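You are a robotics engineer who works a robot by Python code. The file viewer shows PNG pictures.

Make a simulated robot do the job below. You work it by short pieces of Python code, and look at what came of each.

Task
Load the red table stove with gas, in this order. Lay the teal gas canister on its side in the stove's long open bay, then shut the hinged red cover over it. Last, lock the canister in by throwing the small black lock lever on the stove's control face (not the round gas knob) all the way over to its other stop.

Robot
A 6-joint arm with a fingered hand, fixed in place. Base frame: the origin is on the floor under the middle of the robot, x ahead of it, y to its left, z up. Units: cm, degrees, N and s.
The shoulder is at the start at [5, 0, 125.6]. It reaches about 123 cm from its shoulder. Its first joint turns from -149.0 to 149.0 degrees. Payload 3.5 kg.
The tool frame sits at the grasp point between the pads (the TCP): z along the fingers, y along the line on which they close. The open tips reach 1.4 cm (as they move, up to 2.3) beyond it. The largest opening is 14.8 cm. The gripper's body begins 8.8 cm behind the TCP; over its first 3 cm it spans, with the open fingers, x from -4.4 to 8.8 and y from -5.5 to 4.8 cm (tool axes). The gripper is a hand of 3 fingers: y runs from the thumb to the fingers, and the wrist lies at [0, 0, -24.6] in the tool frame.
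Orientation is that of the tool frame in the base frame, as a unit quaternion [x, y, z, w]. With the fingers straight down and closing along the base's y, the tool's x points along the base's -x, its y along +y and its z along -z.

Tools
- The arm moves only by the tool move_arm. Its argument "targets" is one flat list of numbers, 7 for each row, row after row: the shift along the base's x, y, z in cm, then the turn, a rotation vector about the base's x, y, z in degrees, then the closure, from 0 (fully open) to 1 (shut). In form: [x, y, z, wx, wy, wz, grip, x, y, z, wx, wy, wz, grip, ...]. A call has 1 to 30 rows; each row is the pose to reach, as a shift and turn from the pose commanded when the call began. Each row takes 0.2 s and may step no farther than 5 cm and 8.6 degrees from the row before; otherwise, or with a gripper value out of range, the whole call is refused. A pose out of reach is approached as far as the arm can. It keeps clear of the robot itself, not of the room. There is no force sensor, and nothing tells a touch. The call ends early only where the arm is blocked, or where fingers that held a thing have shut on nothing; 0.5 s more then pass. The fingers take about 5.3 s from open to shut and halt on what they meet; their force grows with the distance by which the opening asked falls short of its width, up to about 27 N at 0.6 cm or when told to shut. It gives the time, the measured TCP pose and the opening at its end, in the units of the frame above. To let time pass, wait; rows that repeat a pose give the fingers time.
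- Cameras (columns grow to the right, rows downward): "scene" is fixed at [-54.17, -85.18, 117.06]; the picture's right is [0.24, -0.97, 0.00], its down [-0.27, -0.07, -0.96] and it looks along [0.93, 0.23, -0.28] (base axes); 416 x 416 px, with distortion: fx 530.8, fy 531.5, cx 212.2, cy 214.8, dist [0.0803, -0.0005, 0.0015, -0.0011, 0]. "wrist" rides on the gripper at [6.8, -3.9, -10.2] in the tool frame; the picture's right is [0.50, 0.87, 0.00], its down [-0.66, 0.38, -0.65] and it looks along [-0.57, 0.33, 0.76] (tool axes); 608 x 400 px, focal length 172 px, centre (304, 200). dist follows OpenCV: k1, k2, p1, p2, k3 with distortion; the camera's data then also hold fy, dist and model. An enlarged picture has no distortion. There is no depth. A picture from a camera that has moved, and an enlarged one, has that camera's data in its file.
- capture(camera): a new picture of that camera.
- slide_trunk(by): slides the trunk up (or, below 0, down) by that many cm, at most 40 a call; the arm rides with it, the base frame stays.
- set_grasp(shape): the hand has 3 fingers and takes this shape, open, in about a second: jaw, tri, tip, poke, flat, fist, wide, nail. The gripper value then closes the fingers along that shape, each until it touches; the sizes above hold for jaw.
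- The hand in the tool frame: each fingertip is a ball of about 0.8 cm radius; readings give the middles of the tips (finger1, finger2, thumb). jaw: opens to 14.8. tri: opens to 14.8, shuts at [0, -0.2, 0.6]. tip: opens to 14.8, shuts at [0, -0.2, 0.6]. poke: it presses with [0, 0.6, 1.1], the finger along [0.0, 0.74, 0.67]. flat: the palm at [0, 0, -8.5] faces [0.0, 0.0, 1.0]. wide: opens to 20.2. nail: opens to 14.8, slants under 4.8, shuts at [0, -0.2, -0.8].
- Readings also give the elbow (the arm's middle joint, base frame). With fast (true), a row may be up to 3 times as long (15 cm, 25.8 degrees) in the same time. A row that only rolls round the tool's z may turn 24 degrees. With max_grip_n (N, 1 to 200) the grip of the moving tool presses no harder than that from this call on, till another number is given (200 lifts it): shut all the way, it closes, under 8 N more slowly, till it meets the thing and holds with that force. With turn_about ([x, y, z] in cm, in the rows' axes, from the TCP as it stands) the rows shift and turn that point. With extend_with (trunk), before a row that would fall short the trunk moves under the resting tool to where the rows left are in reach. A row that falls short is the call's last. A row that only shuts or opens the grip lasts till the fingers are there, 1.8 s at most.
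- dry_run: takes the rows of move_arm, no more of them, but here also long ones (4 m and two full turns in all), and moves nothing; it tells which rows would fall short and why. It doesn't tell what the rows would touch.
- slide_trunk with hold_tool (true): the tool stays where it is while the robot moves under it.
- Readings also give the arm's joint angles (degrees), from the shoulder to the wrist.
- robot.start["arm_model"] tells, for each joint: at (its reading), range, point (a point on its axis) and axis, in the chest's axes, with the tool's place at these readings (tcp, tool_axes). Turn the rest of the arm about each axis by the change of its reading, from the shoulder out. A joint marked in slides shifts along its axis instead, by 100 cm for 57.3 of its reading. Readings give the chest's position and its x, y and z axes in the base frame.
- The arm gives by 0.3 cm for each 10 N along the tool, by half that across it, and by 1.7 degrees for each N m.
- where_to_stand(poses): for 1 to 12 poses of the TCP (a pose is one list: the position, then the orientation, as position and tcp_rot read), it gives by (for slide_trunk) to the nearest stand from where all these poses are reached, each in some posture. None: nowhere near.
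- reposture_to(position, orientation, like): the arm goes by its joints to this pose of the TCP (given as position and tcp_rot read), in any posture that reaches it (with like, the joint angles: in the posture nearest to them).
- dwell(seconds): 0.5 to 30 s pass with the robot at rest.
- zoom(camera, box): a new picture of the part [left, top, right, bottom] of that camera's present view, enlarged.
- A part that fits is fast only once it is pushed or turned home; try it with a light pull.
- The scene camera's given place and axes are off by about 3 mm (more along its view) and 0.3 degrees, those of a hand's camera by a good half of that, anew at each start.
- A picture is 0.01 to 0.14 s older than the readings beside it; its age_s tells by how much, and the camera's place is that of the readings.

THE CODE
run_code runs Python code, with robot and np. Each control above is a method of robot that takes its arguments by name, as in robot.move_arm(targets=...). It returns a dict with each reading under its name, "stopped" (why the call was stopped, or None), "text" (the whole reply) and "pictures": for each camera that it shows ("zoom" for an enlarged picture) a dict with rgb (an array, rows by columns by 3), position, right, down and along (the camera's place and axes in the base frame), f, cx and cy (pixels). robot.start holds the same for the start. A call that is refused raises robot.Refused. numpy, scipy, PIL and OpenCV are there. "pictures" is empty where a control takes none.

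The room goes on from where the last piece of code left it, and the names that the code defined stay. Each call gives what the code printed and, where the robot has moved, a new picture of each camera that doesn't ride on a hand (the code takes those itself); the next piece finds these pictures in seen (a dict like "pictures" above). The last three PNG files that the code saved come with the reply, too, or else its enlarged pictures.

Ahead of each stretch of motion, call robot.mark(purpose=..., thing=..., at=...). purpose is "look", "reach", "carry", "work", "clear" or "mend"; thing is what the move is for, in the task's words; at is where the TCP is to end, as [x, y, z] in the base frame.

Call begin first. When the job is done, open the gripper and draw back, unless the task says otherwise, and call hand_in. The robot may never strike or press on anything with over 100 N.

Request:
begin()

```text
The code runs in /workdir/runs/start0.
t: 0.0
position: [-16.48, -61.54, 101.05]
tcp_rot: [0.0, 1.0, 0.001, 0.0]
grip_width: 14.75
shape: jaw
fingertips: [[7.1, 4.17, 0.61], [-7.16, 4.12, 0.57], [-0.03, -8.23, 0.62]]
joint angles: [109.3, 0.0, 6.1, 6.1, 0.0, -90.0, 160.7]
elbow: [-13.18, -52.07, 125.44]
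trunk travel left (down, up): [-77.1, 19.9]
chest position: [0.01, 0.03, 125.61]
chest axes: [[1.0, 0.0, 0.0], [0.0, 1.0, 0.0001], [0.0, -0.0001, 1.0]]
at 0 s; pictures: scene
```

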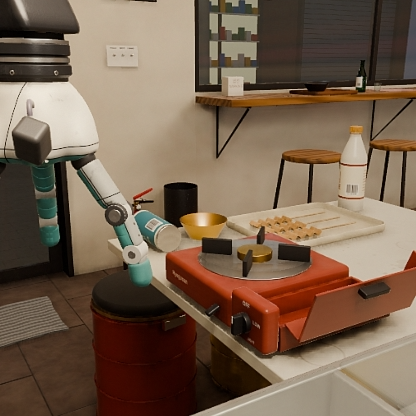

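```python
import json
s=robot.start
for k,v in s.items():
    if k!='pictures': print(k, v)
for k,v in s['pictures'].items():
    print(k,{a:b for a,b in v.items() if a!='rgb'})
from PIL import Image
def save(p,name,scale=1):
    im=Image.fromarray(np.asarray(p['rgb']).astype('uint8'))
    if scale!=1: im=im.resize((int(im.width*scale),int(im.height*scale)),Image.LANCZOS)
    im.save(name)
z1=robot.zoom(camera='scene',box=[150,180,416,400])['pictures']['zoom']; save(z1,'z1.png')
print({a:b for a,b in z1.items() if a!='rgb'}, z1['rgb'].shape)
z2=robot.zoom(camera='scene',box=[100,180,210,290])['pictures']['zoom']; save(z2,'z2.png')
w=robot.capture(camera='wrist')['pictures']['wrist']; save(w,'w.png',1.5)
print({a:b for a,b in w.items() if a!='rgb'})
```

```text
stopped None
text t: 0.0
position: [-16.48, -61.54, 101.05]
tcp_rot: [0.0, 1.0, 0.001, 0.0]
grip_width: 14.75
shape: jaw
fingertips: [[7.1, 4.17, 0.61], [-7.16, 4.12, 0.57], [-0.03, -8.23, 0.62]]
joint angles: [109.3, 0.0, 6.1, 6.1, 0.0, -90.0, 160.7]
elbow: [-13.18, -52.07, 125.44]
trunk travel left (down, up): [-77.1, 19.9]
chest position: [0.01, 0.03, 125.61]
chest axes: [[1.0, 0.0, 0.0], [0.0, 1.0, 0.0001], [0.0, -0.0001, 1.0]]
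t 0.0
position [-16.48, -61.54, 101.05]
tcp_rot [0.0, 1.0, 0.001, 0.0]
grip_width 14.75
shape jaw
fingertips [[7.1, 4.17, 0.61], [-7.16, 4.12, 0.57], [-0.03, -8.23, 0.62]]
joint angles [109.3, 0.0, 6.1, 6.1, 0.0, -90.0, 160.7]
elbow [-13.18, -52.07, 125.44]
trunk travel left (down, up) [-77.1, 19.9]
chest position [0.01, 0.03, 125.61]
chest axes [[1.0, 0.0, 0.0], [0.0, 1.0, 0.0001], [0.0, -0.0001, 1.0]]
arm_model {'at': [109.26, 0.0, 6.09, 6.09, 0.0, -90.0, 160.74], 'range': [[-147.0, 147.0], [0.0, 0.0], [0.0, 16.0], [0.0, 16.0], [-164.0, 164.0], [-115.0, 115.0], [-172.0, 172.0]], 'point': [[5.01, 0.01, -10.99], [5.01, 0.01, 0.01], [-9.06, -40.24, 0.01], [-13.23, -52.16, 0.01], [-13.23, -52.16, 0.01], [-16.52, -61.6, 0.01], [-16.52, -61.6, -6.49]], 'axis': [[0.0, -0.0001, -1.0], [0.0, 0.0, 0.0], [-0.3299, -0.944, 0.0001], [-0.3299, -0.944, 0.0001], [-0.3299, -0.944, 0.0001], [-0.944, 0.3299, 0.0], [-0.0001, 0.0, -1.0]], 'slides': [False, False, True, True, False, False, False], 'tcp': [-16.53, -61.6, -24.56], 'tool_axes': [[-1.0, 0.0, 0.0001], [0.0, 1.0, 0.0], [-0.0001, 0.0, -1.0]]}
scene {'position': array([-54.17, -85.18, 117.06]), 'right': array([ 0.242 , -0.9703,  0.    ]), 'down': array([-0.2718, -0.0678, -0.96  ]), 'along': array([ 0.9314,  0.2323, -0.2801]), 'f': 530.8, 'cx': 212.2, 'cy': 214.8, 'fy': 531.5, 'dist': array([ 0.0803, -0.0005,  0.0015, -0.0011,  0.    ]), 'model': 'radial', 'age_s': 0.023}
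wrist {'position': array([-23.33, -65.47, 111.23]), 'right': array([-0.5011,  0.8654, -0.    ]), 'down': array([0.6543, 0.3789, 0.6544]), 'along': array([ 0.5664,  0.3279, -0.7562]), 'f': 172.4, 'cx': 304.0, 'cy': 200.0, 'age_s': 0.025}
{'position': array([-54.17, -85.18, 117.06]), 'right': array([ 0.242 , -0.9703,  0.    ]), 'down': array([-0.2718, -0.0678, -0.96  ]), 'along': array([ 0.9314,  0.2323, -0.2801]), 'f': 836.9, 'cx': 97.8, 'cy': 91.3, 'age_s': 0.023} (416, 416, 3)
{'position': array([-23.33, -65.47, 111.23]), 'right': array([-0.5011,  0.8654, -0.    ]), 'down': array([0.6543, 0.3789, 0.6544]), 'along': array([ 0.5664,  0.3279, -0.7562]), 'f': 172.4, 'cx': 304.0, 'cy': 200.0, 'age_s': 0.025}
at 0 s; pictures: z1.png, z2.png, w.png
```

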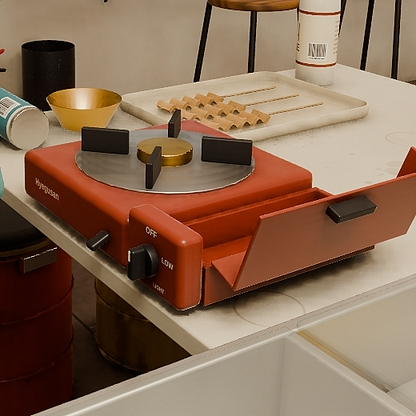

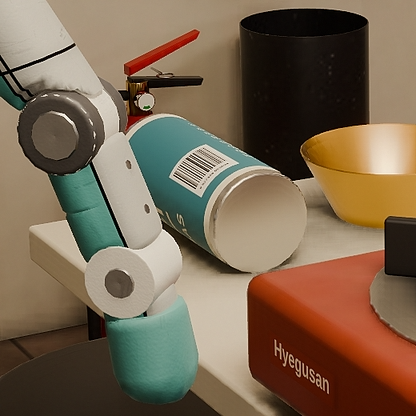

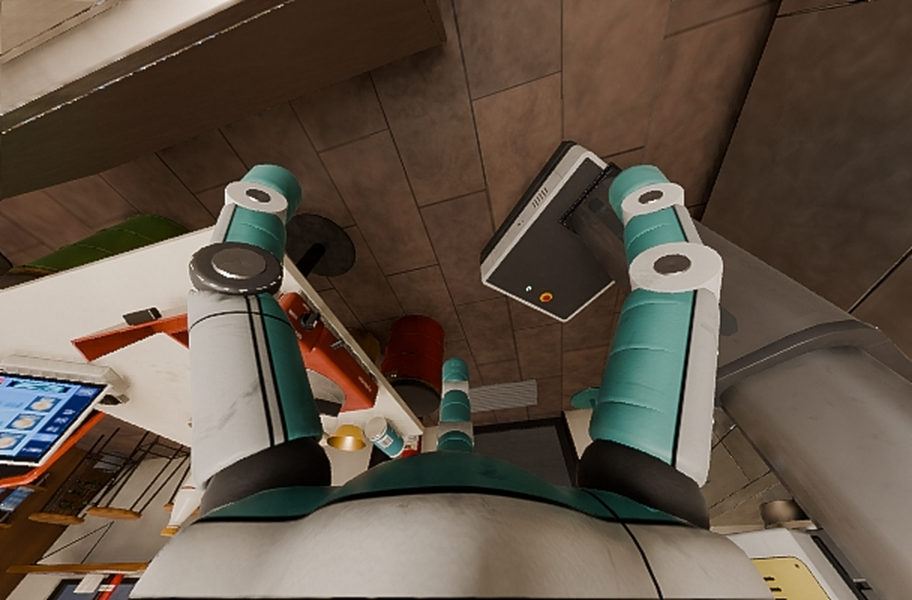

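```python
P={}
def zoom(cam,box,name,scale=2):
    p=robot.zoom(camera=cam,box=box)['pictures']['zoom']; save(p,name+'.png',scale); P[name]=p; p['scale']=scale
    print(name,p['rgb'].shape,p['f'],p['cx'],p['cy'])
    return p
zoom('scene',[190,265,300,375],'a')
zoom('scene',[270,240,416,386],'b')
zoom('wrist',[170,180,300,310],'c')
```

```text
a (416, 416, 3) 2013.0 83.9 -187.5
b (416, 416, 3) 1528.8 -165.0 -71.5
c (400, 608, 3) 530.5 516.3 61.5
at 0 s; pictures: a.png, b.png, c.png
```

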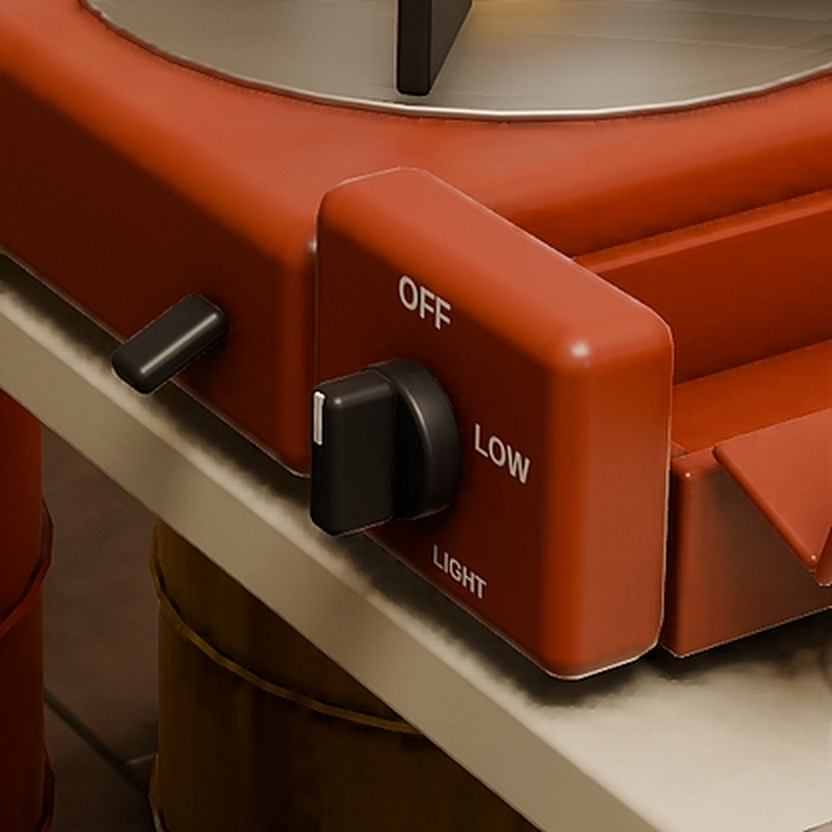

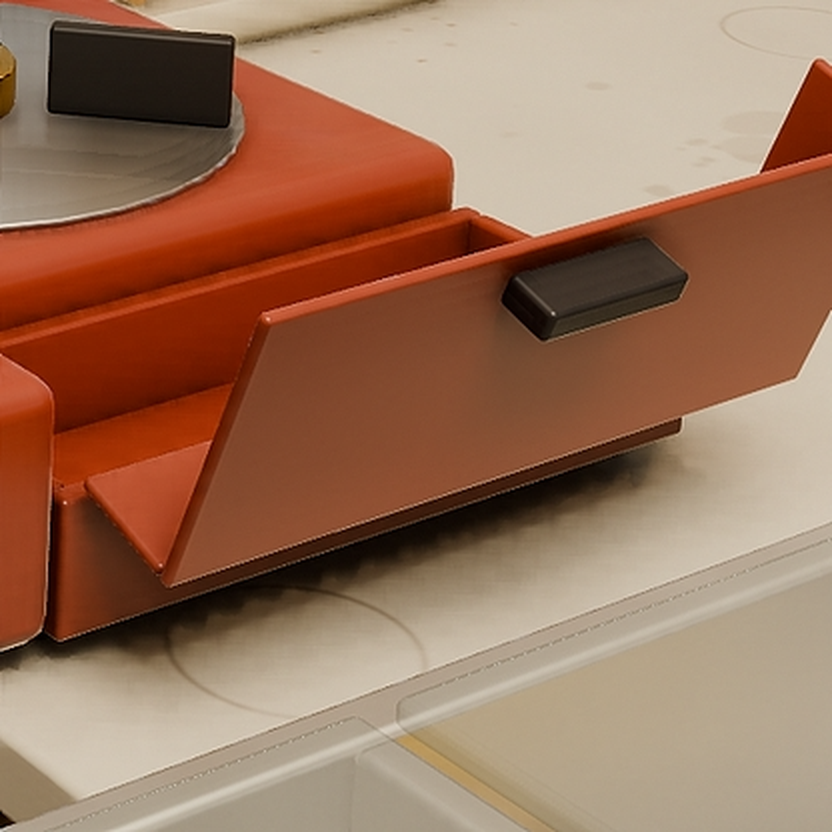

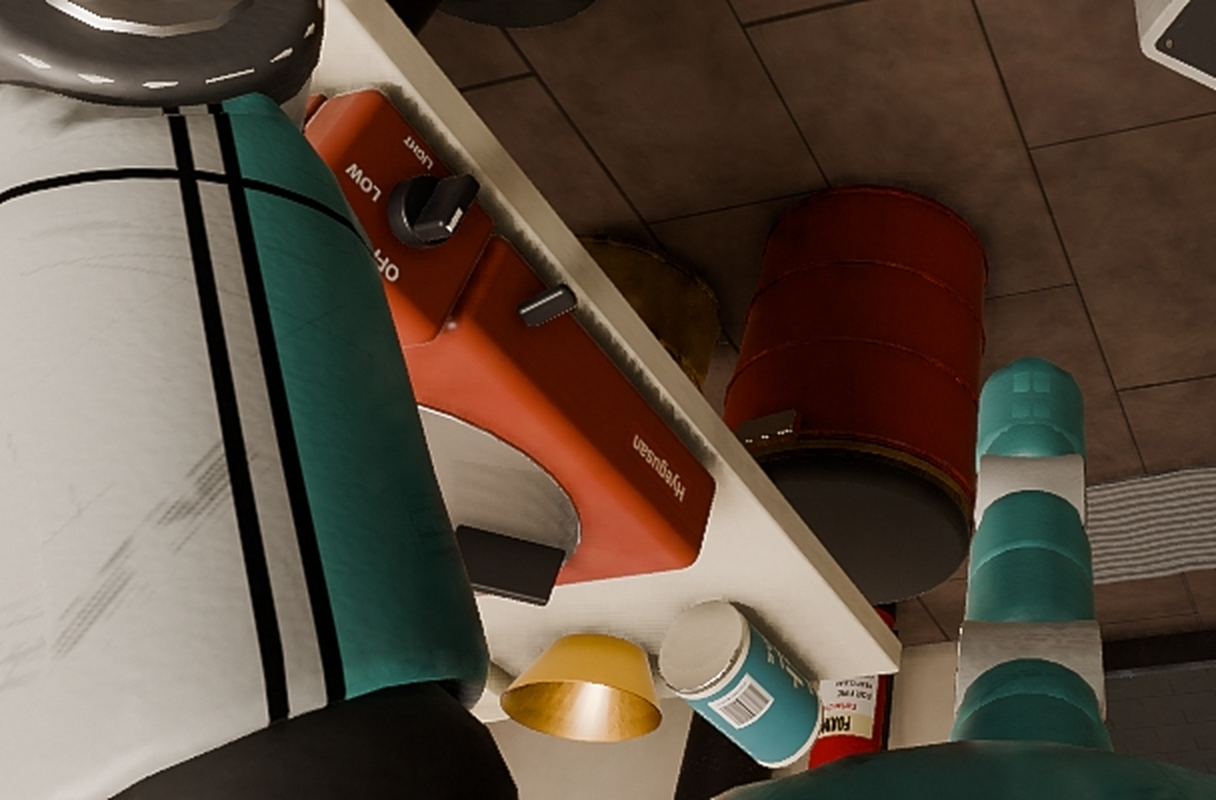

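```python
import cv2
z1['scale']=1; z2['scale']=1; P['z1']=z1; P['z2']=z2; w['scale']=1.5; P['w']=w
def ray(n,u,v):
    p=P[n] if isinstance(n,str) else n
    sc=p.get('scale',1); u=u/sc; v=v/sc
    x=(u-p['cx'])/p['f']; y=(v-p['cy'])/p.get('fy',p['f'])
    if 'dist' in p:
        x,y=cv2.undistortPoints(np.array([[[x,y]]],float),np.eye(3),np.array(p['dist'],float))[0,0]
    d=np.array(p['along'])+x*np.array(p['right'])+y*np.array(p['down'])
    return np.array(p['position'],float), d/np.linalg.norm(d)
def tri(*obs):
    A=np.zeros((3,3));b=np.zeros(3);rs=[ray(*o) for o in obs]
    for o,d in rs:
        M=np.eye(3)-np.outer(d,d);A+=M;b+=M@o
    X=np.linalg.solve(A,b)
    return X.round(2),[round(float(np.linalg.norm(np.cross(X-o,d))),2) for o,d in rs]
def onz(n,u,v,z):
    o,d=ray(n,u,v); return (o+d*(z-o[2])/d[2]).round(2)
def onplane(n,u,v,p0,nn):
    o,d=ray(n,u,v); return (o+d*(np.dot(np.array(p0)-o,nn)/np.dot(d,nn))).round(2)
def proj(n,X):
    p=P[n] if isinstance(n,str) else n
    X=np.array(X,float)-p['position']; z=X@p['along']; x=X@p['right']/z; y=X@p['down']/z
    if 'dist' in p:
        k1,k2,p1,p2,k3=p['dist']; r2=x*x+y*y; f=1+k1*r2+k2*r2*r2
        x,y=x*f+2*p1*x*y+p2*(r2+2*x*x), y*f+p1*(r2+2*y*y)+2*p2*x*y
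    sc=p.get('scale',1)
    return np.stack([(x*p['f']+p['cx'])*sc,(y*p.get('fy',p['f'])+p['cy'])*sc],-1)
print('OFF',tri(('a',425,303),('c',385,265)))
print('LOW',tri(('a',497,452),('c',367,187)))
print('LIGHT',tri(('a',460,572),('c',419,152)))
print('mark',tri(('a',319,418),('c',455,220)))
print('lever tip',tri(('a',128,372),('c',570,296)))
print('lever root',tri(('a',207,313),('c',526,316)))
print('text',tri(('z2',301,367),('c',658,468)))
print('can bottom',tri(('z2',260,223),('c',703,645)))
print('table corner',tri(('z2',30,226),('c',900,673)))
zoom('wrist',[40,170,170,300],'d')
zoom('wrist',[220,260,290,320],'e')
zoom('scene',[120,195,190,265],'f')
```

```text
OFF (array([ 20.09, -72.17,  80.81]), [0.16, 0.16])
LOW (array([ 18.17, -74.06,  78.69]), [0.2, 0.2])
LIGHT (array([ 18.82, -73.23,  75.47]), [0.14, 0.14])
mark (array([ 18.11, -70.4 ,  78.97]), [0.15, 0.15])
lever tip (array([ 24.68, -64.71,  76.09]), [0.16, 0.16])
lever root (array([ 25.8 , -66.25,  77.2 ]), [0.17, 0.17])
text (array([ 36.49, -56.25,  77.04]), [0.19, 0.19])
can bottom (array([ 63.61, -44.92,  74.87]), [0.2, 0.2])
table corner (array([ 73.87, -23.65,  69.33]), [0.05, 0.05])
d (400, 608, 3) 530.5 916.3 92.3
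e (400, 608, 3) 1149.4 630.7 -400.0
f (416, 416, 3) 3163.3 547.9 117.8
at 0 s; pictures: d.png, e.png, f.png
```

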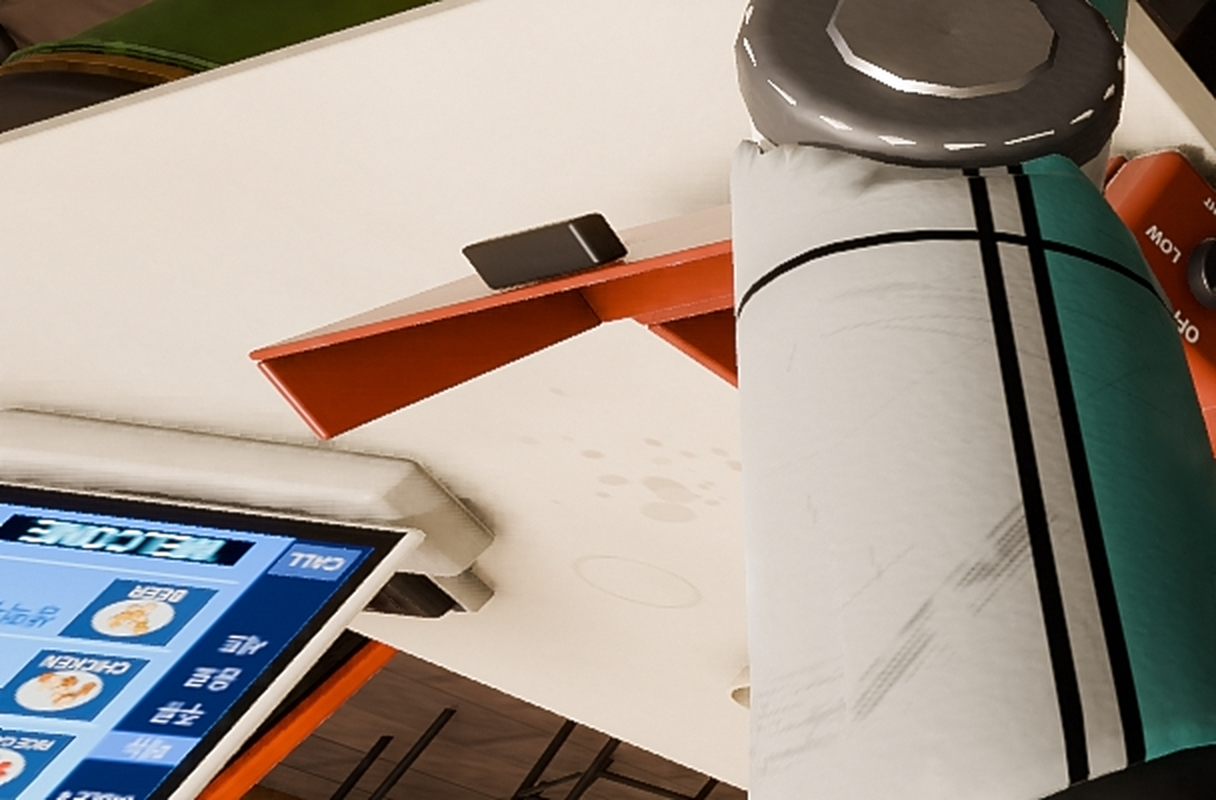

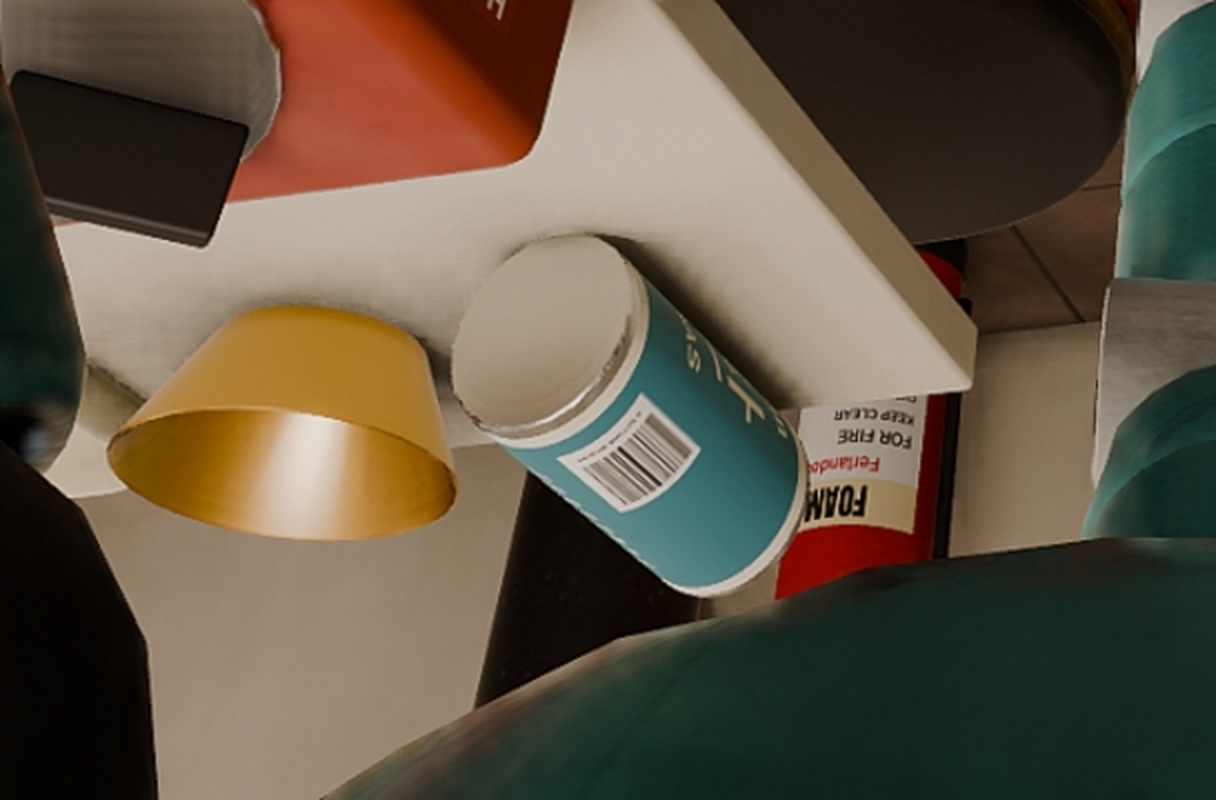

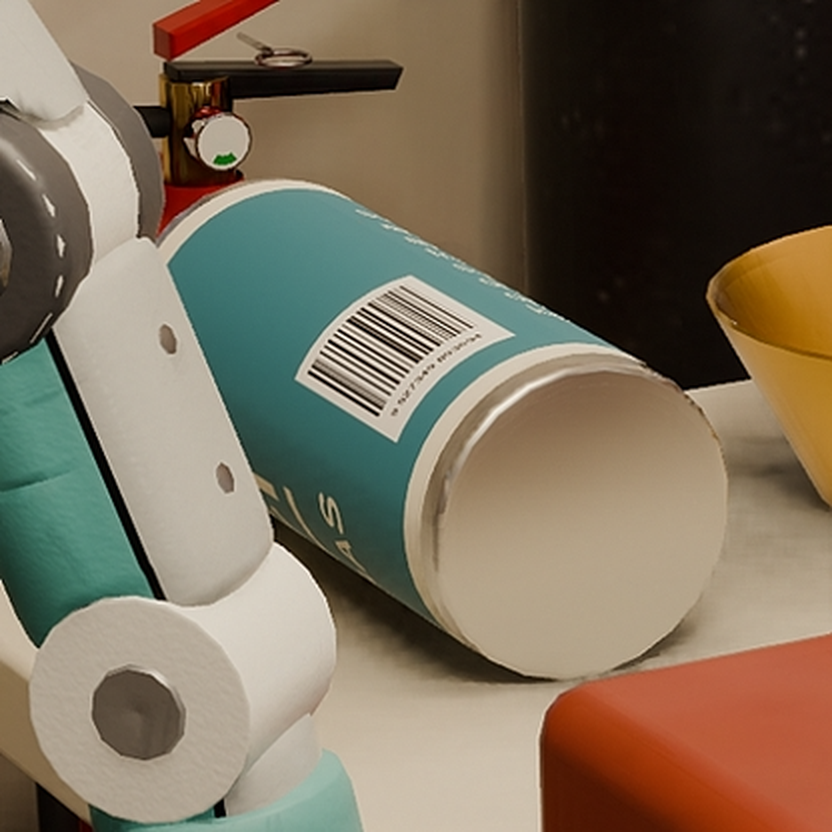

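```python
for a,b in [((414,276),(620,512)),((515,335),(558,459)),((396,441),(643,393)),((296,378),(699,449))]:
    print('barcode',tri(('f',*a),('e',*b)))
print('spot',tri(('b',508,133),('d',557,391)))
print('spot2',tri(('b',598,86),('d',735,465)))
print('cover end plate tip',tri(('b',820,60),('d',326,438)))
print('handle',tri(('b',550,315),('d',572,222)),tri(('b',688,276),('d',463,247)),tri(('b',650,237),('d',492,289)),tri(('b',545,341),('d',601,213)))
zoom('scene',[340,225,416,301],'g')
zoom('scene',[90,200,416,416],'h',2.5)
zoom('wrist',[0,100,304,400],'i')
```

```text
barcode (array([ 68.62, -39.58,  78.4 ]), [0.24, 0.24])
barcode (array([ 64.32, -43.36,  78.65]), [0.24, 0.24])
barcode (array([ 62.79, -41.23,  76.59]), [0.18, 0.18])
barcode (array([ 66.36, -37.69,  76.62]), [0.22, 0.22])
spot (array([ 23.26, -88.42,  88.24]), [0.35, 0.35])
spot2 (array([ 46.83, -91.76,  79.84]), [1.1, 1.1])
cover end plate tip (array([ 32.56, -97.05,  87.61]), [0.23, 0.23])
handle (array([ 18.21, -89.54,  85.31]), [0.19, 0.19]) (array([ 21.62, -93.  ,  85.25]), [0.19, 0.19]) (array([ 22.93, -92.11,  85.69]), [0.2, 0.2]) (array([ 18.73, -89.51,  84.36]), [0.19, 0.19])
g (416, 416, 3) 2926.8 -698.5 -55.1
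h (416, 416, 3) 682.9 156.4 142.5
i (400, 608, 3) 229.9 405.3 133.3
at 0 s; pictures: g.png, h.png, i.png
```

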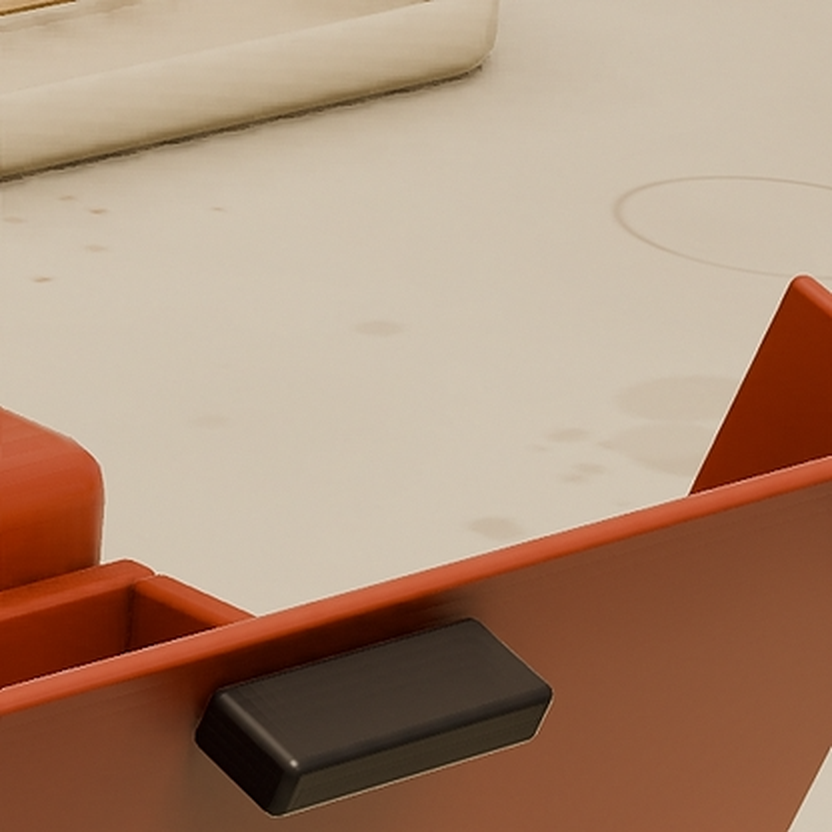

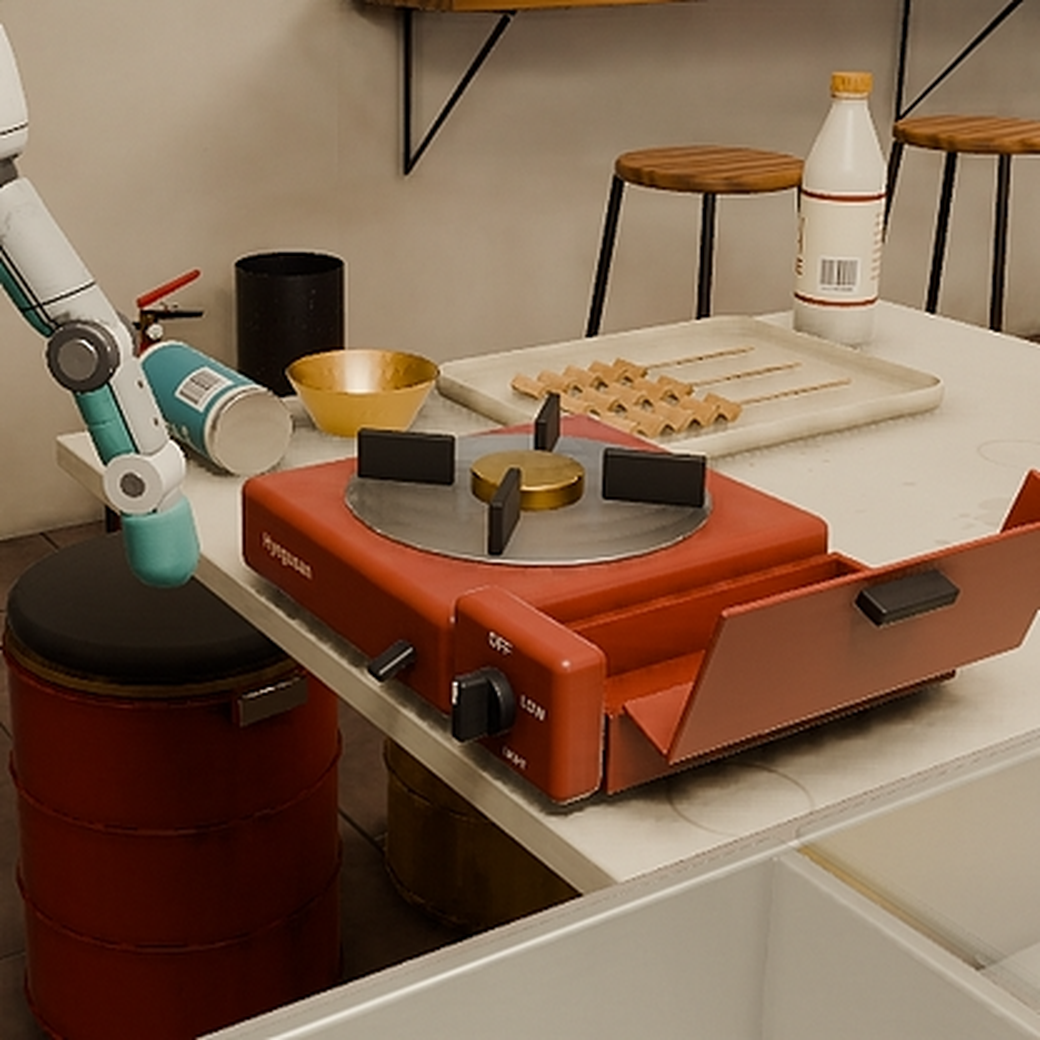

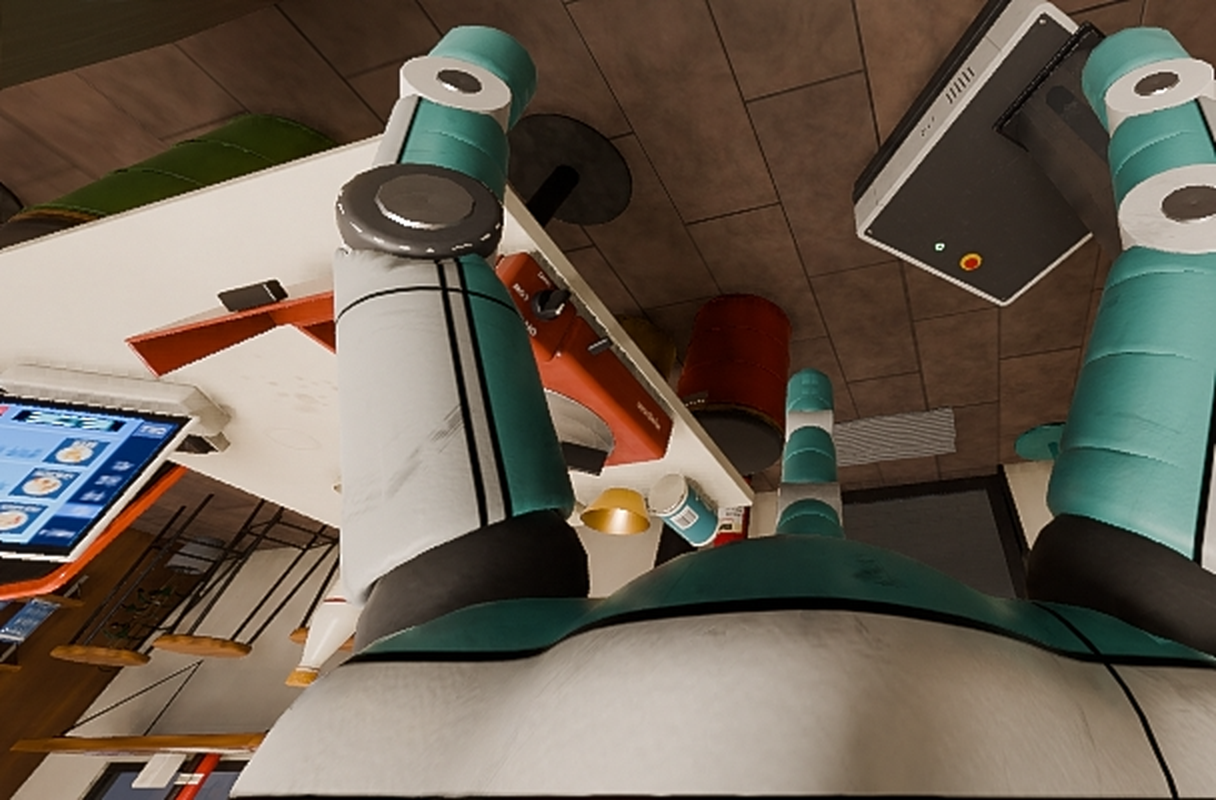

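```python
def az(n,a,b,z=78):
    d=onz(n,*b,z)-onz(n,*a,z); return round(np.degrees(np.arctan2(d[1],d[0])),2)
print('cover top',az('b',(265,313),(830,154)),'cover low',az('b',(172,586),(797,377)),'bay bottom',az('b',(62,641),(680,431)),'inner wall',az('b',(0,340),(470,212)))
print('table edge',az('h',(200,553),(612,880)),az('a',(0,283),(640,828)),'face bottom',az('h',(246,563),(445,711)))
print('can',az('f',(330,190),(610,345)),az('e',(490,440),(665,583)),az('e',(635,265),(795,430)))
th=np.radians(44); U=np.array([np.cos(th),np.sin(th),0]); N=np.array([np.sin(th),-np.cos(th),0]); Z=np.array([0,0,1.])
O=np.array([20.09,-72.17,0])
def S(X): X=np.array(X)-O; return np.array([X@U,X@N,X[2]]).round(2)
def B(u,n,z): return O+u*U+n*N+z*Z
for nm,X in [('LOW',[18.17,-74.06,78.69]),('mark',[18.11,-70.4,78.97]),('ltip',[24.68,-64.71,76.09]),('lroot',[25.8,-66.25,77.2]),('text',[36.49,-56.25,77.04]),('endtip',[32.56,-97.05,87.61]),('h1',[18.21,-89.54,85.31]),('h2',[21.62,-93,85.25]),('h3',[22.93,-92.11,85.69])]: print(nm,S(X))
for nm,uv in [('blk tl',(318,195)),('blk tr',(575,350)),('blk br',(565,680))]: print(nm,S(onplane('a',*uv,O,N)))
for n0 in [2.8,3.2]:
  for nm,uv in [('outer wall top',(64,500)),('outer wall bot',(62,641)),('hinge',(87,485)),('cover corner',(170,586)),('cover lip',(265,317))]: print(n0,nm,S(onplane('b',*uv,O+n0*N,N)))
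for z in [76,76.5,77]: print(onz('f',585,530,z))
```

```text
cover top -45.4 cover low -45.23 bay bottom -45.11 inner wall -45.36
table edge -135.05 -137.04 face bottom -134.44
can -134.65 45.39 44.73
LOW [-2.690e+00  3.000e-02  7.869e+01]
mark [-0.19 -2.65 78.97]
ltip [ 8.48 -2.18 76.09]
lroot [ 8.22 -0.29 77.2 ]
text [ 2.286e+01 -6.000e-02  7.704e+01]
endtip [-8.31 26.56 87.61]
h1 [-13.42  11.19  85.31]
h2 [-13.37  16.05  85.25]
h3 [-11.81  16.32  85.69]
blk tl [ 4.29  0.   81.38]
blk tr [-5.06 -0.   81.79]
blk br [-5.07 -0.   74.59]
2.8 outer wall top [-5.11  2.8  78.45]
2.8 outer wall bot [-5.26  2.8  74.37]
2.8 hinge [-6.03  2.8  79.31]
2.8 cover corner [-9.5   2.8  78.09]
2.8 cover lip [-12.39   2.8   86.59]
3.2 outer wall top [-4.59  3.2  78.1 ]
3.2 outer wall bot [-4.75  3.2  73.99]
3.2 hinge [-5.53  3.19 78.97]
3.2 cover corner [-9.02  3.2  77.75]
3.2 cover lip [-11.95   3.2   86.32]
[ 59.51 -46.31  76.  ]
[ 58.13 -46.78  76.5 ]
[ 56.75 -47.25  77.  ]
at 0 s; pictures: none, as the robot has not moved
```

```python
from scipy.spatial.transform import Rotation as R
th=np.radians(44.7); U=np.array([np.cos(th),np.sin(th),0]); N=np.array([np.sin(th),-np.cos(th),0])
def Rdown(phi):
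    c,s_=np.cos(np.radians(phi)),np.sin(np.radians(phi))
    return R.from_matrix(np.array([[c,s_,0],[s_,-c,0],[0,0,-1]]).T)
p0=np.array(robot.start['position'])
def dry(rows,**k):
    r=robot.dry_run(targets=[float(x) for row in rows for x in row],**k); print(r['text'])
tgt=np.array([64,-41,92])
dry([list((tgt-p0)*t)+[0,0,224.7*t,0] for t in np.linspace(0,1,28)[1:]])
tgt=np.array([64,-41,77])
dry([list((tgt-p0)*t)+[0,0,224.7*t,0] for t in np.linspace(0,1,28)[1:]])
print(robot.where_to_stand(poses=[[64,-41,77]+list(Rdown(44.7).as_quat()),[30,-82,79]+list(Rdown(134.7).as_quat()),[30,-82,95]+list(Rdown(134.7).as_quat())])['text'])
print([m for m in dir(robot) if not m.startswith('_')])
```

```text
would fall short: row 1, 2, 3, 4, 5, 6, 7, 8, 9, 10, 11, 12, 13, 14, 15, 16, 17, 18, 19, 20, 21, 22, 23, 24, 25, 26, 27 (row 1: the arm can't take that pose from this posture; short by 1.1 cm and 3.0 degrees; no clear posture reaches the last pose from here; with extend_with the robot looks for a place from which the rows are in reach)
fingertips at the last pose, as now bent (base frame): [[71.9, -39.0, 91.4], [61.8, -49.0, 91.4], [58.2, -35.2, 91.4]]
would fall short: row 1, 2, 3, 4, 5, 6, 7, 8, 9, 10, 11, 12, 13, 14, 15, 16, 17, 18, 19, 20, 21, 22, 23, 24, 25, 26, 27 (row 1: the arm can't take that pose from this posture; short by 2.7 cm and 7.0 degrees; no clear posture reaches the last pose from here; with extend_with the robot looks for a place from which the rows are in reach)
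fingertips at the last pose, as now bent (base frame): [[71.9, -39.0, 76.4], [61.8, -49.0, 76.4], [58.2, -35.2, 76.4]]
by: None
['Refused', 'start']
at 0 s; pictures: scene
```

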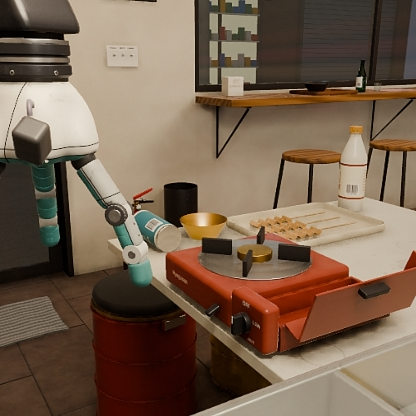

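```python
tgt=np.array([64,-41,p0[2]])
dry([list((tgt-p0)*t)+[0,0,224.7*t,0] for t in np.linspace(0,1,28)[1:]])
dry([[0,0,-1,0,0,0,0]])
dry([[0,0,1,0,0,0,0]])
dry([[0,0,-0.1,0,0,0,0]])
dry([[3,0,0,0,0,0,0]])
try: dry([[0,0,-3,0,0,0,0]],extend_with='trunk')
except Exception as e: print(e)
for ps in ([[64,-41,77]+list(Rdown(44.7).as_quat())],[[30,-82,79]+list(Rdown(134.7).as_quat())]):
    print(robot.where_to_stand(poses=ps)['text'])
```

```text
would fall short: row 16, 17, 18, 25, 26, 27 (row 16: the arm can't take that pose from this posture; short by 2.0 cm and 6.0 degrees; another posture of the arm reaches the last pose; with extend_with the robot looks for a place from which the rows are in reach)
fingertips at the last pose, as now bent (base frame): [[71.9, -39.0, 100.5], [61.8, -49.0, 100.5], [58.2, -35.2, 100.5]]
would fall short: row 1 (row 1: the arm can't take that pose from this posture; short by 1.0 cm and 0.0 degrees; no clear posture reaches the last pose from here; with extend_with the robot looks for a place from which the rows are in reach)
fingertips at the last pose, as now bent (base frame): [[-23.6, -57.5, 99.5], [-9.4, -57.5, 99.5], [-16.5, -69.8, 99.5]]
would fall short: row 1 (row 1: the arm can't take that pose from this posture; short by 1.0 cm and 0.0 degrees; no clear posture reaches the last pose from here; with extend_with the robot looks for a place from which the rows are in reach)
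fingertips at the last pose, as now bent (base frame): [[-23.6, -57.5, 101.5], [-9.4, -57.5, 101.5], [-16.5, -69.8, 101.5]]
every row is in reach
fingertips at the last pose, as now bent (base frame): [[-23.6, -57.5, 100.4], [-9.4, -57.5, 100.4], [-16.5, -69.8, 100.4]]
every row is in reach
fingertips at the last pose, as now bent (base frame): [[-20.6, -57.5, 100.5], [-6.4, -57.5, 100.5], [-13.5, -69.8, 100.5]]
would fall short: row 1 (row 1: the arm can't take that pose from this posture; short by 2.9 cm and 0.0 degrees; no clear posture reaches the last pose from here; with extend_with the robot looks for a place from which the rows are in reach)
fingertips at the last pose, as now bent (base frame): [[-23.6, -57.5, 97.5], [-9.4, -57.5, 97.5], [-16.5, -69.8, 97.5]]
by: None
by: None
at 0 s; pictures: scene
```

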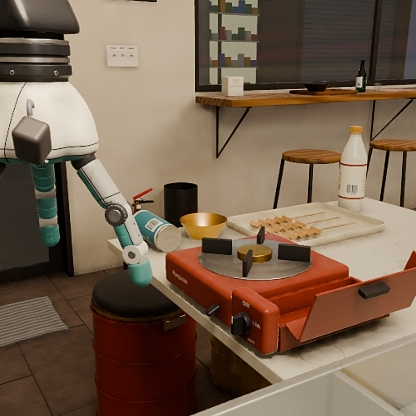

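```python
def dry(rows,**k):
    r=robot.dry_run(targets=[float(x) for row in rows for x in row],**k); print(r['text'].split('\n')[0][:330]); return r
T=np.linspace(0,1,28)[1:]
r=dry([list((tgt-p0)*t)+[0,0,0,0] for t in T]); print(r.keys())
dry([[0,0,0,0,0,224.7*t,0] for t in T])
dry([list((tgt-p0)*t)+[0,0,104.7*t,0] for t in T])
dry([list((tgt-p0)*t)+[0,0,164.7*t,0] for t in T])
dry([list((tgt-p0)*t)+[0,0,224.7*t,0] for t in np.linspace(0,1,31)[1:]])
dry([list((tgt-p0)*t)+[0,0,224.7*t,0] for t in np.linspace(0,1,5)[1:]])
for zz in [101.05,96.05,91.05,86,81.05,80,79,78,77,76.05]:
    print(zz,robot.where_to_stand(poses=[[64,-41,zz]+list(Rdown(44.7).as_quat())])['text'])
```

```text
would fall short: row 5, 6, 7, 8, 9, 10, 11, 12, 13, 14, 15, 16, 17, 18, 19, 20, 21, 22, 23, 24, 25, 26, 27 (row 5: joint 6 at its end (1 is at the shoulder); short by 0.9 cm and 0.0 degrees; another posture of the arm reaches the last pose; with extend_with the robot looks for a place from which the rows are in reach)
dict_keys(['stopped', 'text', 'would fall short', 'fingertips at the last pose, as now bent (base frame)', 'pictures'])
every row is in reach
would fall short: row 16, 17, 18, 25, 26, 27 (row 16: the arm can't take that pose from this posture; short by 2.0 cm and 3.0 degrees; another posture of the arm reaches the last pose; with extend_with the robot looks for a place from which the rows are in reach)
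would fall short: row 16, 17, 18, 25, 26, 27 (row 16: the arm can't take that pose from this posture; short by 2.0 cm and 4.0 degrees; another posture of the arm reaches the last pose; with extend_with the robot looks for a place from which the rows are in reach)
would fall short: row 16, 25, 26 (row 16: the arm can't take that pose from this posture; short by 0.9 cm and 2.0 degrees; another posture of the arm reaches the last pose; with extend_with the robot looks for a place from which the rows are in reach)
would fall short: row 3, 4 (row 3: the arm can't take that pose from this posture; short by 16.8 cm and 45.0 degrees; another posture of the arm reaches the last pose; with extend_with the robot looks for a place from which the rows are in reach)
101.05 by: 0.0
96.05 by: None
91.05 by: -10.0
86 by: None
81.05 by: -20.0
80 by: None
79 by: None
78 by: None
77 by: None
76.05 by: None
at 0 s; pictures: scene
```

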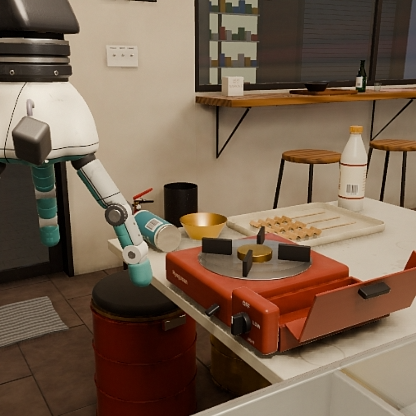

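```python
for dz in [-0.1,-0.05,-0.02,-0.01,0.01,0.02,0.05,0.1]:
    print(dz,end=' '); dry([list((tgt-p0)*t+dz*Z)+[0,0,224.7*t,0] for t in T])
SH=np.array([5,0,0.])
def arc(pa,pb,t):
    a=pa-SH;b=pb-SH
    ra,rb=np.hypot(*a[:2]),np.hypot(*b[:2]);aa,ab=np.arctan2(a[1],a[0]),np.arctan2(b[1],b[0])
    r=ra+(rb-ra)*t; an=aa+(ab-aa)*t
    return SH+np.array([r*np.cos(an),r*np.sin(an),a[2]+(b[2]-a[2])*t])
print('arc',end=' ');dry([list(arc(p0,tgt,t)-p0)+[0,0,224.7*t,0] for t in T])
```

```text
-0.1 every row is in reach
-0.05 would fall short: row 16, 25, 26 (row 16: the arm can't take that pose from this posture; short by 1.0 cm and 3.0 degrees; another posture of the arm reaches the last pose; with extend_with the robot looks for a place from which the rows are in reach)
-0.02 would fall short: row 16, 25, 26 (row 16: the arm can't take that pose from this posture; short by 1.0 cm and 3.0 degrees; another posture of the arm reaches the last pose; with extend_with the robot looks for a place from which the rows are in reach)
-0.01 would fall short: row 16, 17, 18, 25, 26, 27 (row 16: the arm can't take that pose from this posture; short by 2.0 cm and 6.0 degrees; another posture of the arm reaches the last pose; with extend_with the robot looks for a place from which the rows are in reach)
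0.01 would fall short: row 16, 17, 18, 19, 25, 26, 27 (row 16: the arm can't take that pose from this posture; short by 2.0 cm and 6.0 degrees; another posture of the arm reaches the last pose; with extend_with the robot looks for a place from which the rows are in reach)
0.02 would fall short: row 16, 17, 18, 19, 21, 25, 26, 27 (row 16: the arm can't take that pose from this posture; short by 2.0 cm and 6.0 degrees; another posture of the arm reaches the last pose; with extend_with the robot looks for a place from which the rows are in reach)
0.05 would fall short: row 14, 16, 17, 18, 19, 21, 25, 26, 27 (row 14: the arm can't take that pose from this posture; short by 1.1 cm and 3.0 degrees; another posture of the arm reaches the last pose; with extend_with the robot looks for a place from which the rows are in reach)
0.1 would fall short: row 14, 15, 16, 17, 18, 19, 21, 23, 24, 25, 26, 27 (row 14: the arm can't take that pose from this posture; short by 2.1 cm and 6.0 degrees; another posture of the arm reaches the last pose; with extend_with the robot looks for a place from which the rows are in reach)
arc would fall short: row 16, 17, 18, 19, 25, 26, 27 (row 16: the arm can't take that pose from this posture; short by 2.2 cm and 6.0 degrees; another posture of the arm reaches the last pose; with extend_with the robot looks for a place from which the rows are in reach)
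at 0 s; pictures: scene
```

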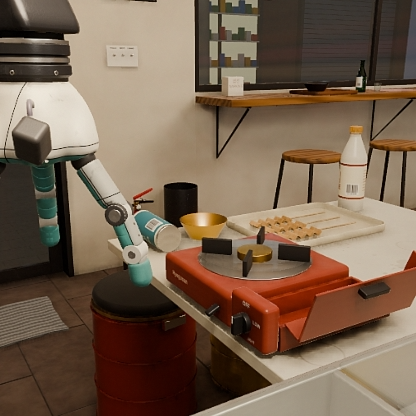

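```python
def dryq(rows,**k):
    r=robot.dry_run(targets=[float(x) for row in rows for x in row],**k); return r['text'].split('\n')[0]
for dz in [-0.5,-0.4,-0.3,-0.25,-0.2,-0.15,-0.12,-0.08,0.15,0.2,0.3]:
    print(dz,dryq([list((tgt-p0)*t+dz*Z)+[0,0,224.7*t,0] for t in T])[:110],'|',dryq([[0.5,0,dz,0,0,0,0]])[:120])
```

```text
-0.5 would fall short: row 1, 2, 3, 4, 5, 6, 7, 8, 9, 10, 11, 12, 13, 15, 19, 20, 22, 23, 24 (row 1: the arm can't  | would fall short: row 1 (row 1: the arm can't take that pose from this posture; short by 0.6 cm and 0.0 degrees; no clea
-0.4 would fall short: row 1, 2, 3, 4, 5, 6, 7, 8, 9, 10, 11, 12, 13, 20 (row 1: the arm can't take that pose from  | would fall short: row 1 (row 1: the arm can't take that pose from this posture; short by 0.5 cm and 0.0 degrees; no clea
-0.3 would fall short: row 3, 4, 5, 6, 7, 8, 9, 10, 11, 12 (row 3: the arm can't take that pose from this posture;  | would fall short: row 1 (row 1: the arm can't take that pose from this posture; short by 0.4 cm and 0.0 degrees; no clea
-0.25 would fall short: row 3, 4, 5, 6, 7, 8, 9, 10, 11 (row 3: the arm can't take that pose from this posture; shor | every row is in reach
-0.2 would fall short: row 5, 6, 7, 9 (row 5: the arm can't take that pose from this posture; short by 2.2 cm and 6 | every row is in reach
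-0.15 would fall short: row 5, 6, 7 (row 5: the arm can't take that pose from this posture; short by 1.1 cm and 3.0  | every row is in reach
-0.12 every row is in reach | every row is in reach
-0.08 every row is in reach | every row is in reach
0.15 would fall short: row 14, 15, 16, 17, 18, 19, 20, 21, 22, 23, 24, 25, 26, 27 (row 14: the arm can't take that  | every row is in reach
0.2 would fall short: row 1, 2, 13, 14, 15, 16, 17, 18, 19, 20, 21, 22, 23, 24, 25, 26, 27 (row 1: the arm can't t | every row is in reach
0.3 would fall short: row 1, 2, 3, 4, 8, 12, 13, 14, 15, 16, 17, 18, 19, 20, 21, 22, 23, 24, 25, 26, 27 (row 1: th | would fall short: row 1 (row 1: the arm can't take that pose from this posture; short by 0.5 cm and 0.0 degrees; no clea
at 0 s; pictures: scene
```

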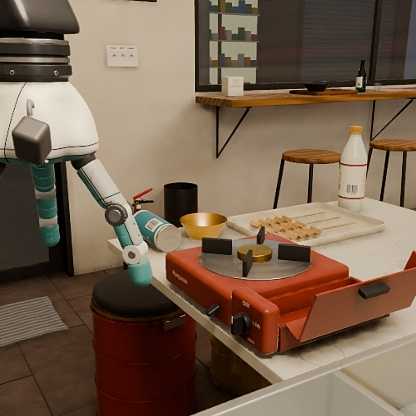

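```python
import re
cmd={'p':p0.copy(),'R':Rdown(180),'g':0.0}
last={'r':robot.start}
def mkrows(poses,dzs):
    rows=[];prev=np.zeros(3)
    for (p,Rr,g),dz in zip(poses,dzs):
        rv=(Rr*cmd['R'].inv()).as_rotvec(degrees=True); a=np.linalg.norm(rv)
        if a>1e-6:
            alt=rv*(a-360)/a
            if np.linalg.norm(alt-prev)<np.linalg.norm(rv-prev): rv=alt
        prev=rv
        rows.append(list(np.array(p)-cmd['p']+dz*Z)+list(rv)+[g])
    return rows
def bad(rows):
    t=dryq(rows)
    if t.startswith('every'): return set(),t
    m=re.search(r'row ([\d, ]+) \(',t); return set(int(x)-1 for x in m.group(1).split(',')),t
def fit(poses,rng=0.7,verbose=True):
    n=len(poses); ds=np.arange(-rng,rng+1e-6,0.1); ok=np.zeros((len(ds),n),bool)
    for i,d in enumerate(ds):
        b,t=bad(mkrows(poses,[d]*n)); ok[i]=[k not in b for k in range(n)]
    c=np.array([ds[ok[:,k]].mean() if ok[:,k].any() else np.nan for k in range(n)])
    if verbose: print('dz',c.round(2),'band',ok.sum(0))
    if np.isnan(c).all(): print(bad(mkrows(poses,[0]*n))[1]); return None,None
    idx=np.arange(n); c=np.interp(idx,idx[~np.isnan(c)],c[~np.isnan(c)])
    rows=mkrows(poses,c); b,t=bad(rows)
    if b: print(t); return None,c
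    return rows,c
def report(r):
    last['r']=r
    print('t',r['t'],'stopped',r['stopped'],'pos',r['position'],'S',S(r['position']),'rot',r['tcp_rot'],'w',r['grip_width'],'tips',r['fingertips'],'j',r['joint angles'],'chest',r['chest position'][2])
def go(poses,rows=None,c=None,**k):
    if rows is None: rows,c=fit(poses)
    assert rows is not None
    r=robot.move_arm(targets=[float(x) for row in rows for x in row],**k)
    cmd['p']=np.array(poses[-1][0])+c[-1]*Z; cmd['R']=poses[-1][1]; cmd['g']=poses[-1][2]
    report(r); return r
def ease(n,k=3):
    v=np.minimum(1,np.minimum(np.arange(1,n+1),np.arange(n,0,-1))/(k+0.0)); return np.cumsum(v)/v.sum()
def cap(name,scale=2,cam='wrist'):
    p=robot.capture(camera=cam)['pictures'][cam]; p['scale']=scale; P[name]=p; save(p,name+'.png',scale); return p
robot.mark(purpose='reach',thing='teal gas canister',at=[63,-41,77.5])
ts=ease(24)
poses=[(arc(p0,tgt,0.55*t),Rdown(-180+185*t),0) for t in ts]
r=go(poses); print(r['text'], r['pictures'].keys())
cap('w2')
```

```text
dz [-0.   -0.   -0.   -0.    0.15  0.1   0.1  -0.    0.1   0.05 -0.   -0.
 -0.1  -0.25 -0.15 -0.4  -0.25 -0.25 -0.2  -0.1  -0.25 -0.15 -0.15 -0.1 ] band [5 5 5 5 6 5 5 5 5 6 5 5 5 6 6 7 6 6 5 5 6 6 6 5]
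t 3.7 stopped None pos [13.68, -67.21, 101.08] S [ -1.07  -8.03 101.08] rot [0.869, -0.494, -0.001, -0.001] w 14.75 tips [[7.1, 4.17, 0.61], [-7.16, 4.12, 0.57], [-0.03, -8.23, 0.62]] j [82.6, 0.0, 6.8, 6.8, 0.0, -90.2, 66.6] chest 125.61
t: 3.7
position: [13.68, -67.21, 101.08]
tcp_rot: [0.869, -0.494, -0.001, -0.001]
grip_width: 14.75
shape: jaw
fingertips: [[7.1, 4.17, 0.61], [-7.16, 4.12, 0.57], [-0.03, -8.23, 0.62]]
joint angles: [82.6, 0.0, 6.8, 6.8, 0.0, -90.2, 66.6]
elbow: [12.72, -57.42, 125.66]
out of reach, approached as far as the arm can: row 16 (row 16: the arm can't take that pose from this posture; short by 1.6 cm and 6.0 degrees)
joints allow a turn about the tool's z of: [100.0, -240.0]
trunk travel left (down, up): [-77.1, 19.9]
chest position: [0.02, 0.03, 125.61]
chest axes: [[1.0, 0.0, 0.0], [0.0, 1.0, 0.0001], [0.0, -0.0001, 1.0]] dict_keys([])
at 4 s; pictures: scene, w2.png
```

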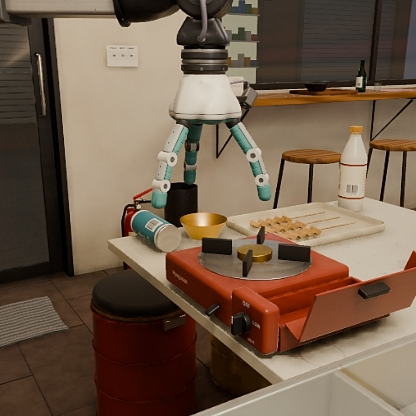

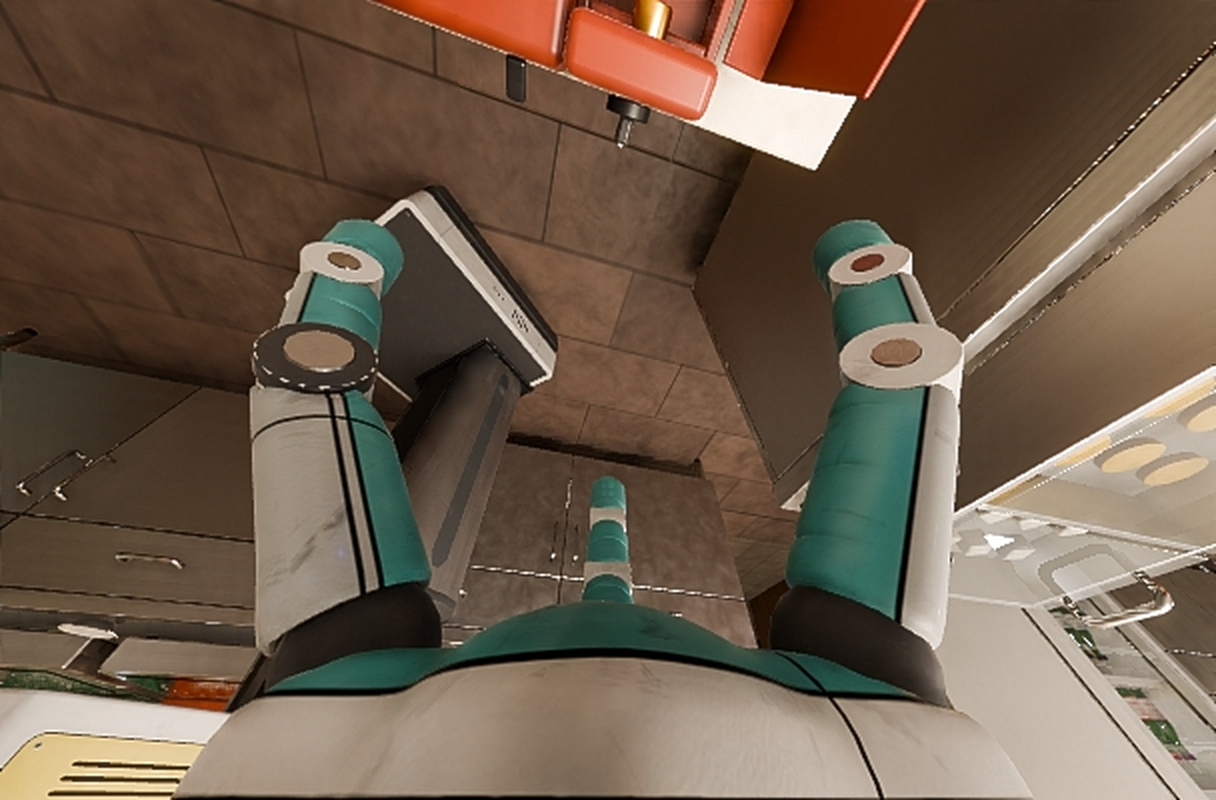

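```python
def sync(r):
    cmd['p']=np.array(r['position']); cmd['R']=R.from_quat(r['tcp_rot'])
sync(r)
ex=cmd['R'].apply([1,0,0]); phi=np.degrees(np.arctan2(ex[1],ex[0])); print(phi); cmd['R']=Rdown(phi)
zoom('wrist',[240,0,360,80],'j')
zoom('wrist',[300,0,470,112],'k')
pa=cmd['p'].copy()
rows,c=fit([(pa+np.array([0.5,0.2,0])*i,cmd['R'],0) for i in range(1,31)]); print(c.mean(),c.std())
```

```text
-59.23376092954844
j (400, 608, 3) 862.0 324.0 1000.0
k (400, 608, 3) 615.7 14.7 714.3
dz [-0.   -0.   -0.   -0.    0.1   0.1   0.1   0.05  0.1   0.05  0.1  -0.
 -0.   -0.1  -0.05 -0.15 -0.1  -0.1  -0.1  -0.   -0.1  -0.   -0.05 -0.05
 -0.1  -0.1  -0.1  -0.   -0.   -0.1 ] band [5 5 5 5 5 5 5 6 5 6 5 5 5 5 6 6 5 5 5 5 5 5 6 6 5 5 5 5 5 5]
-0.020000000000000108 0.07371114795831991
at 4 s; pictures: scene, j.png, k.png
```

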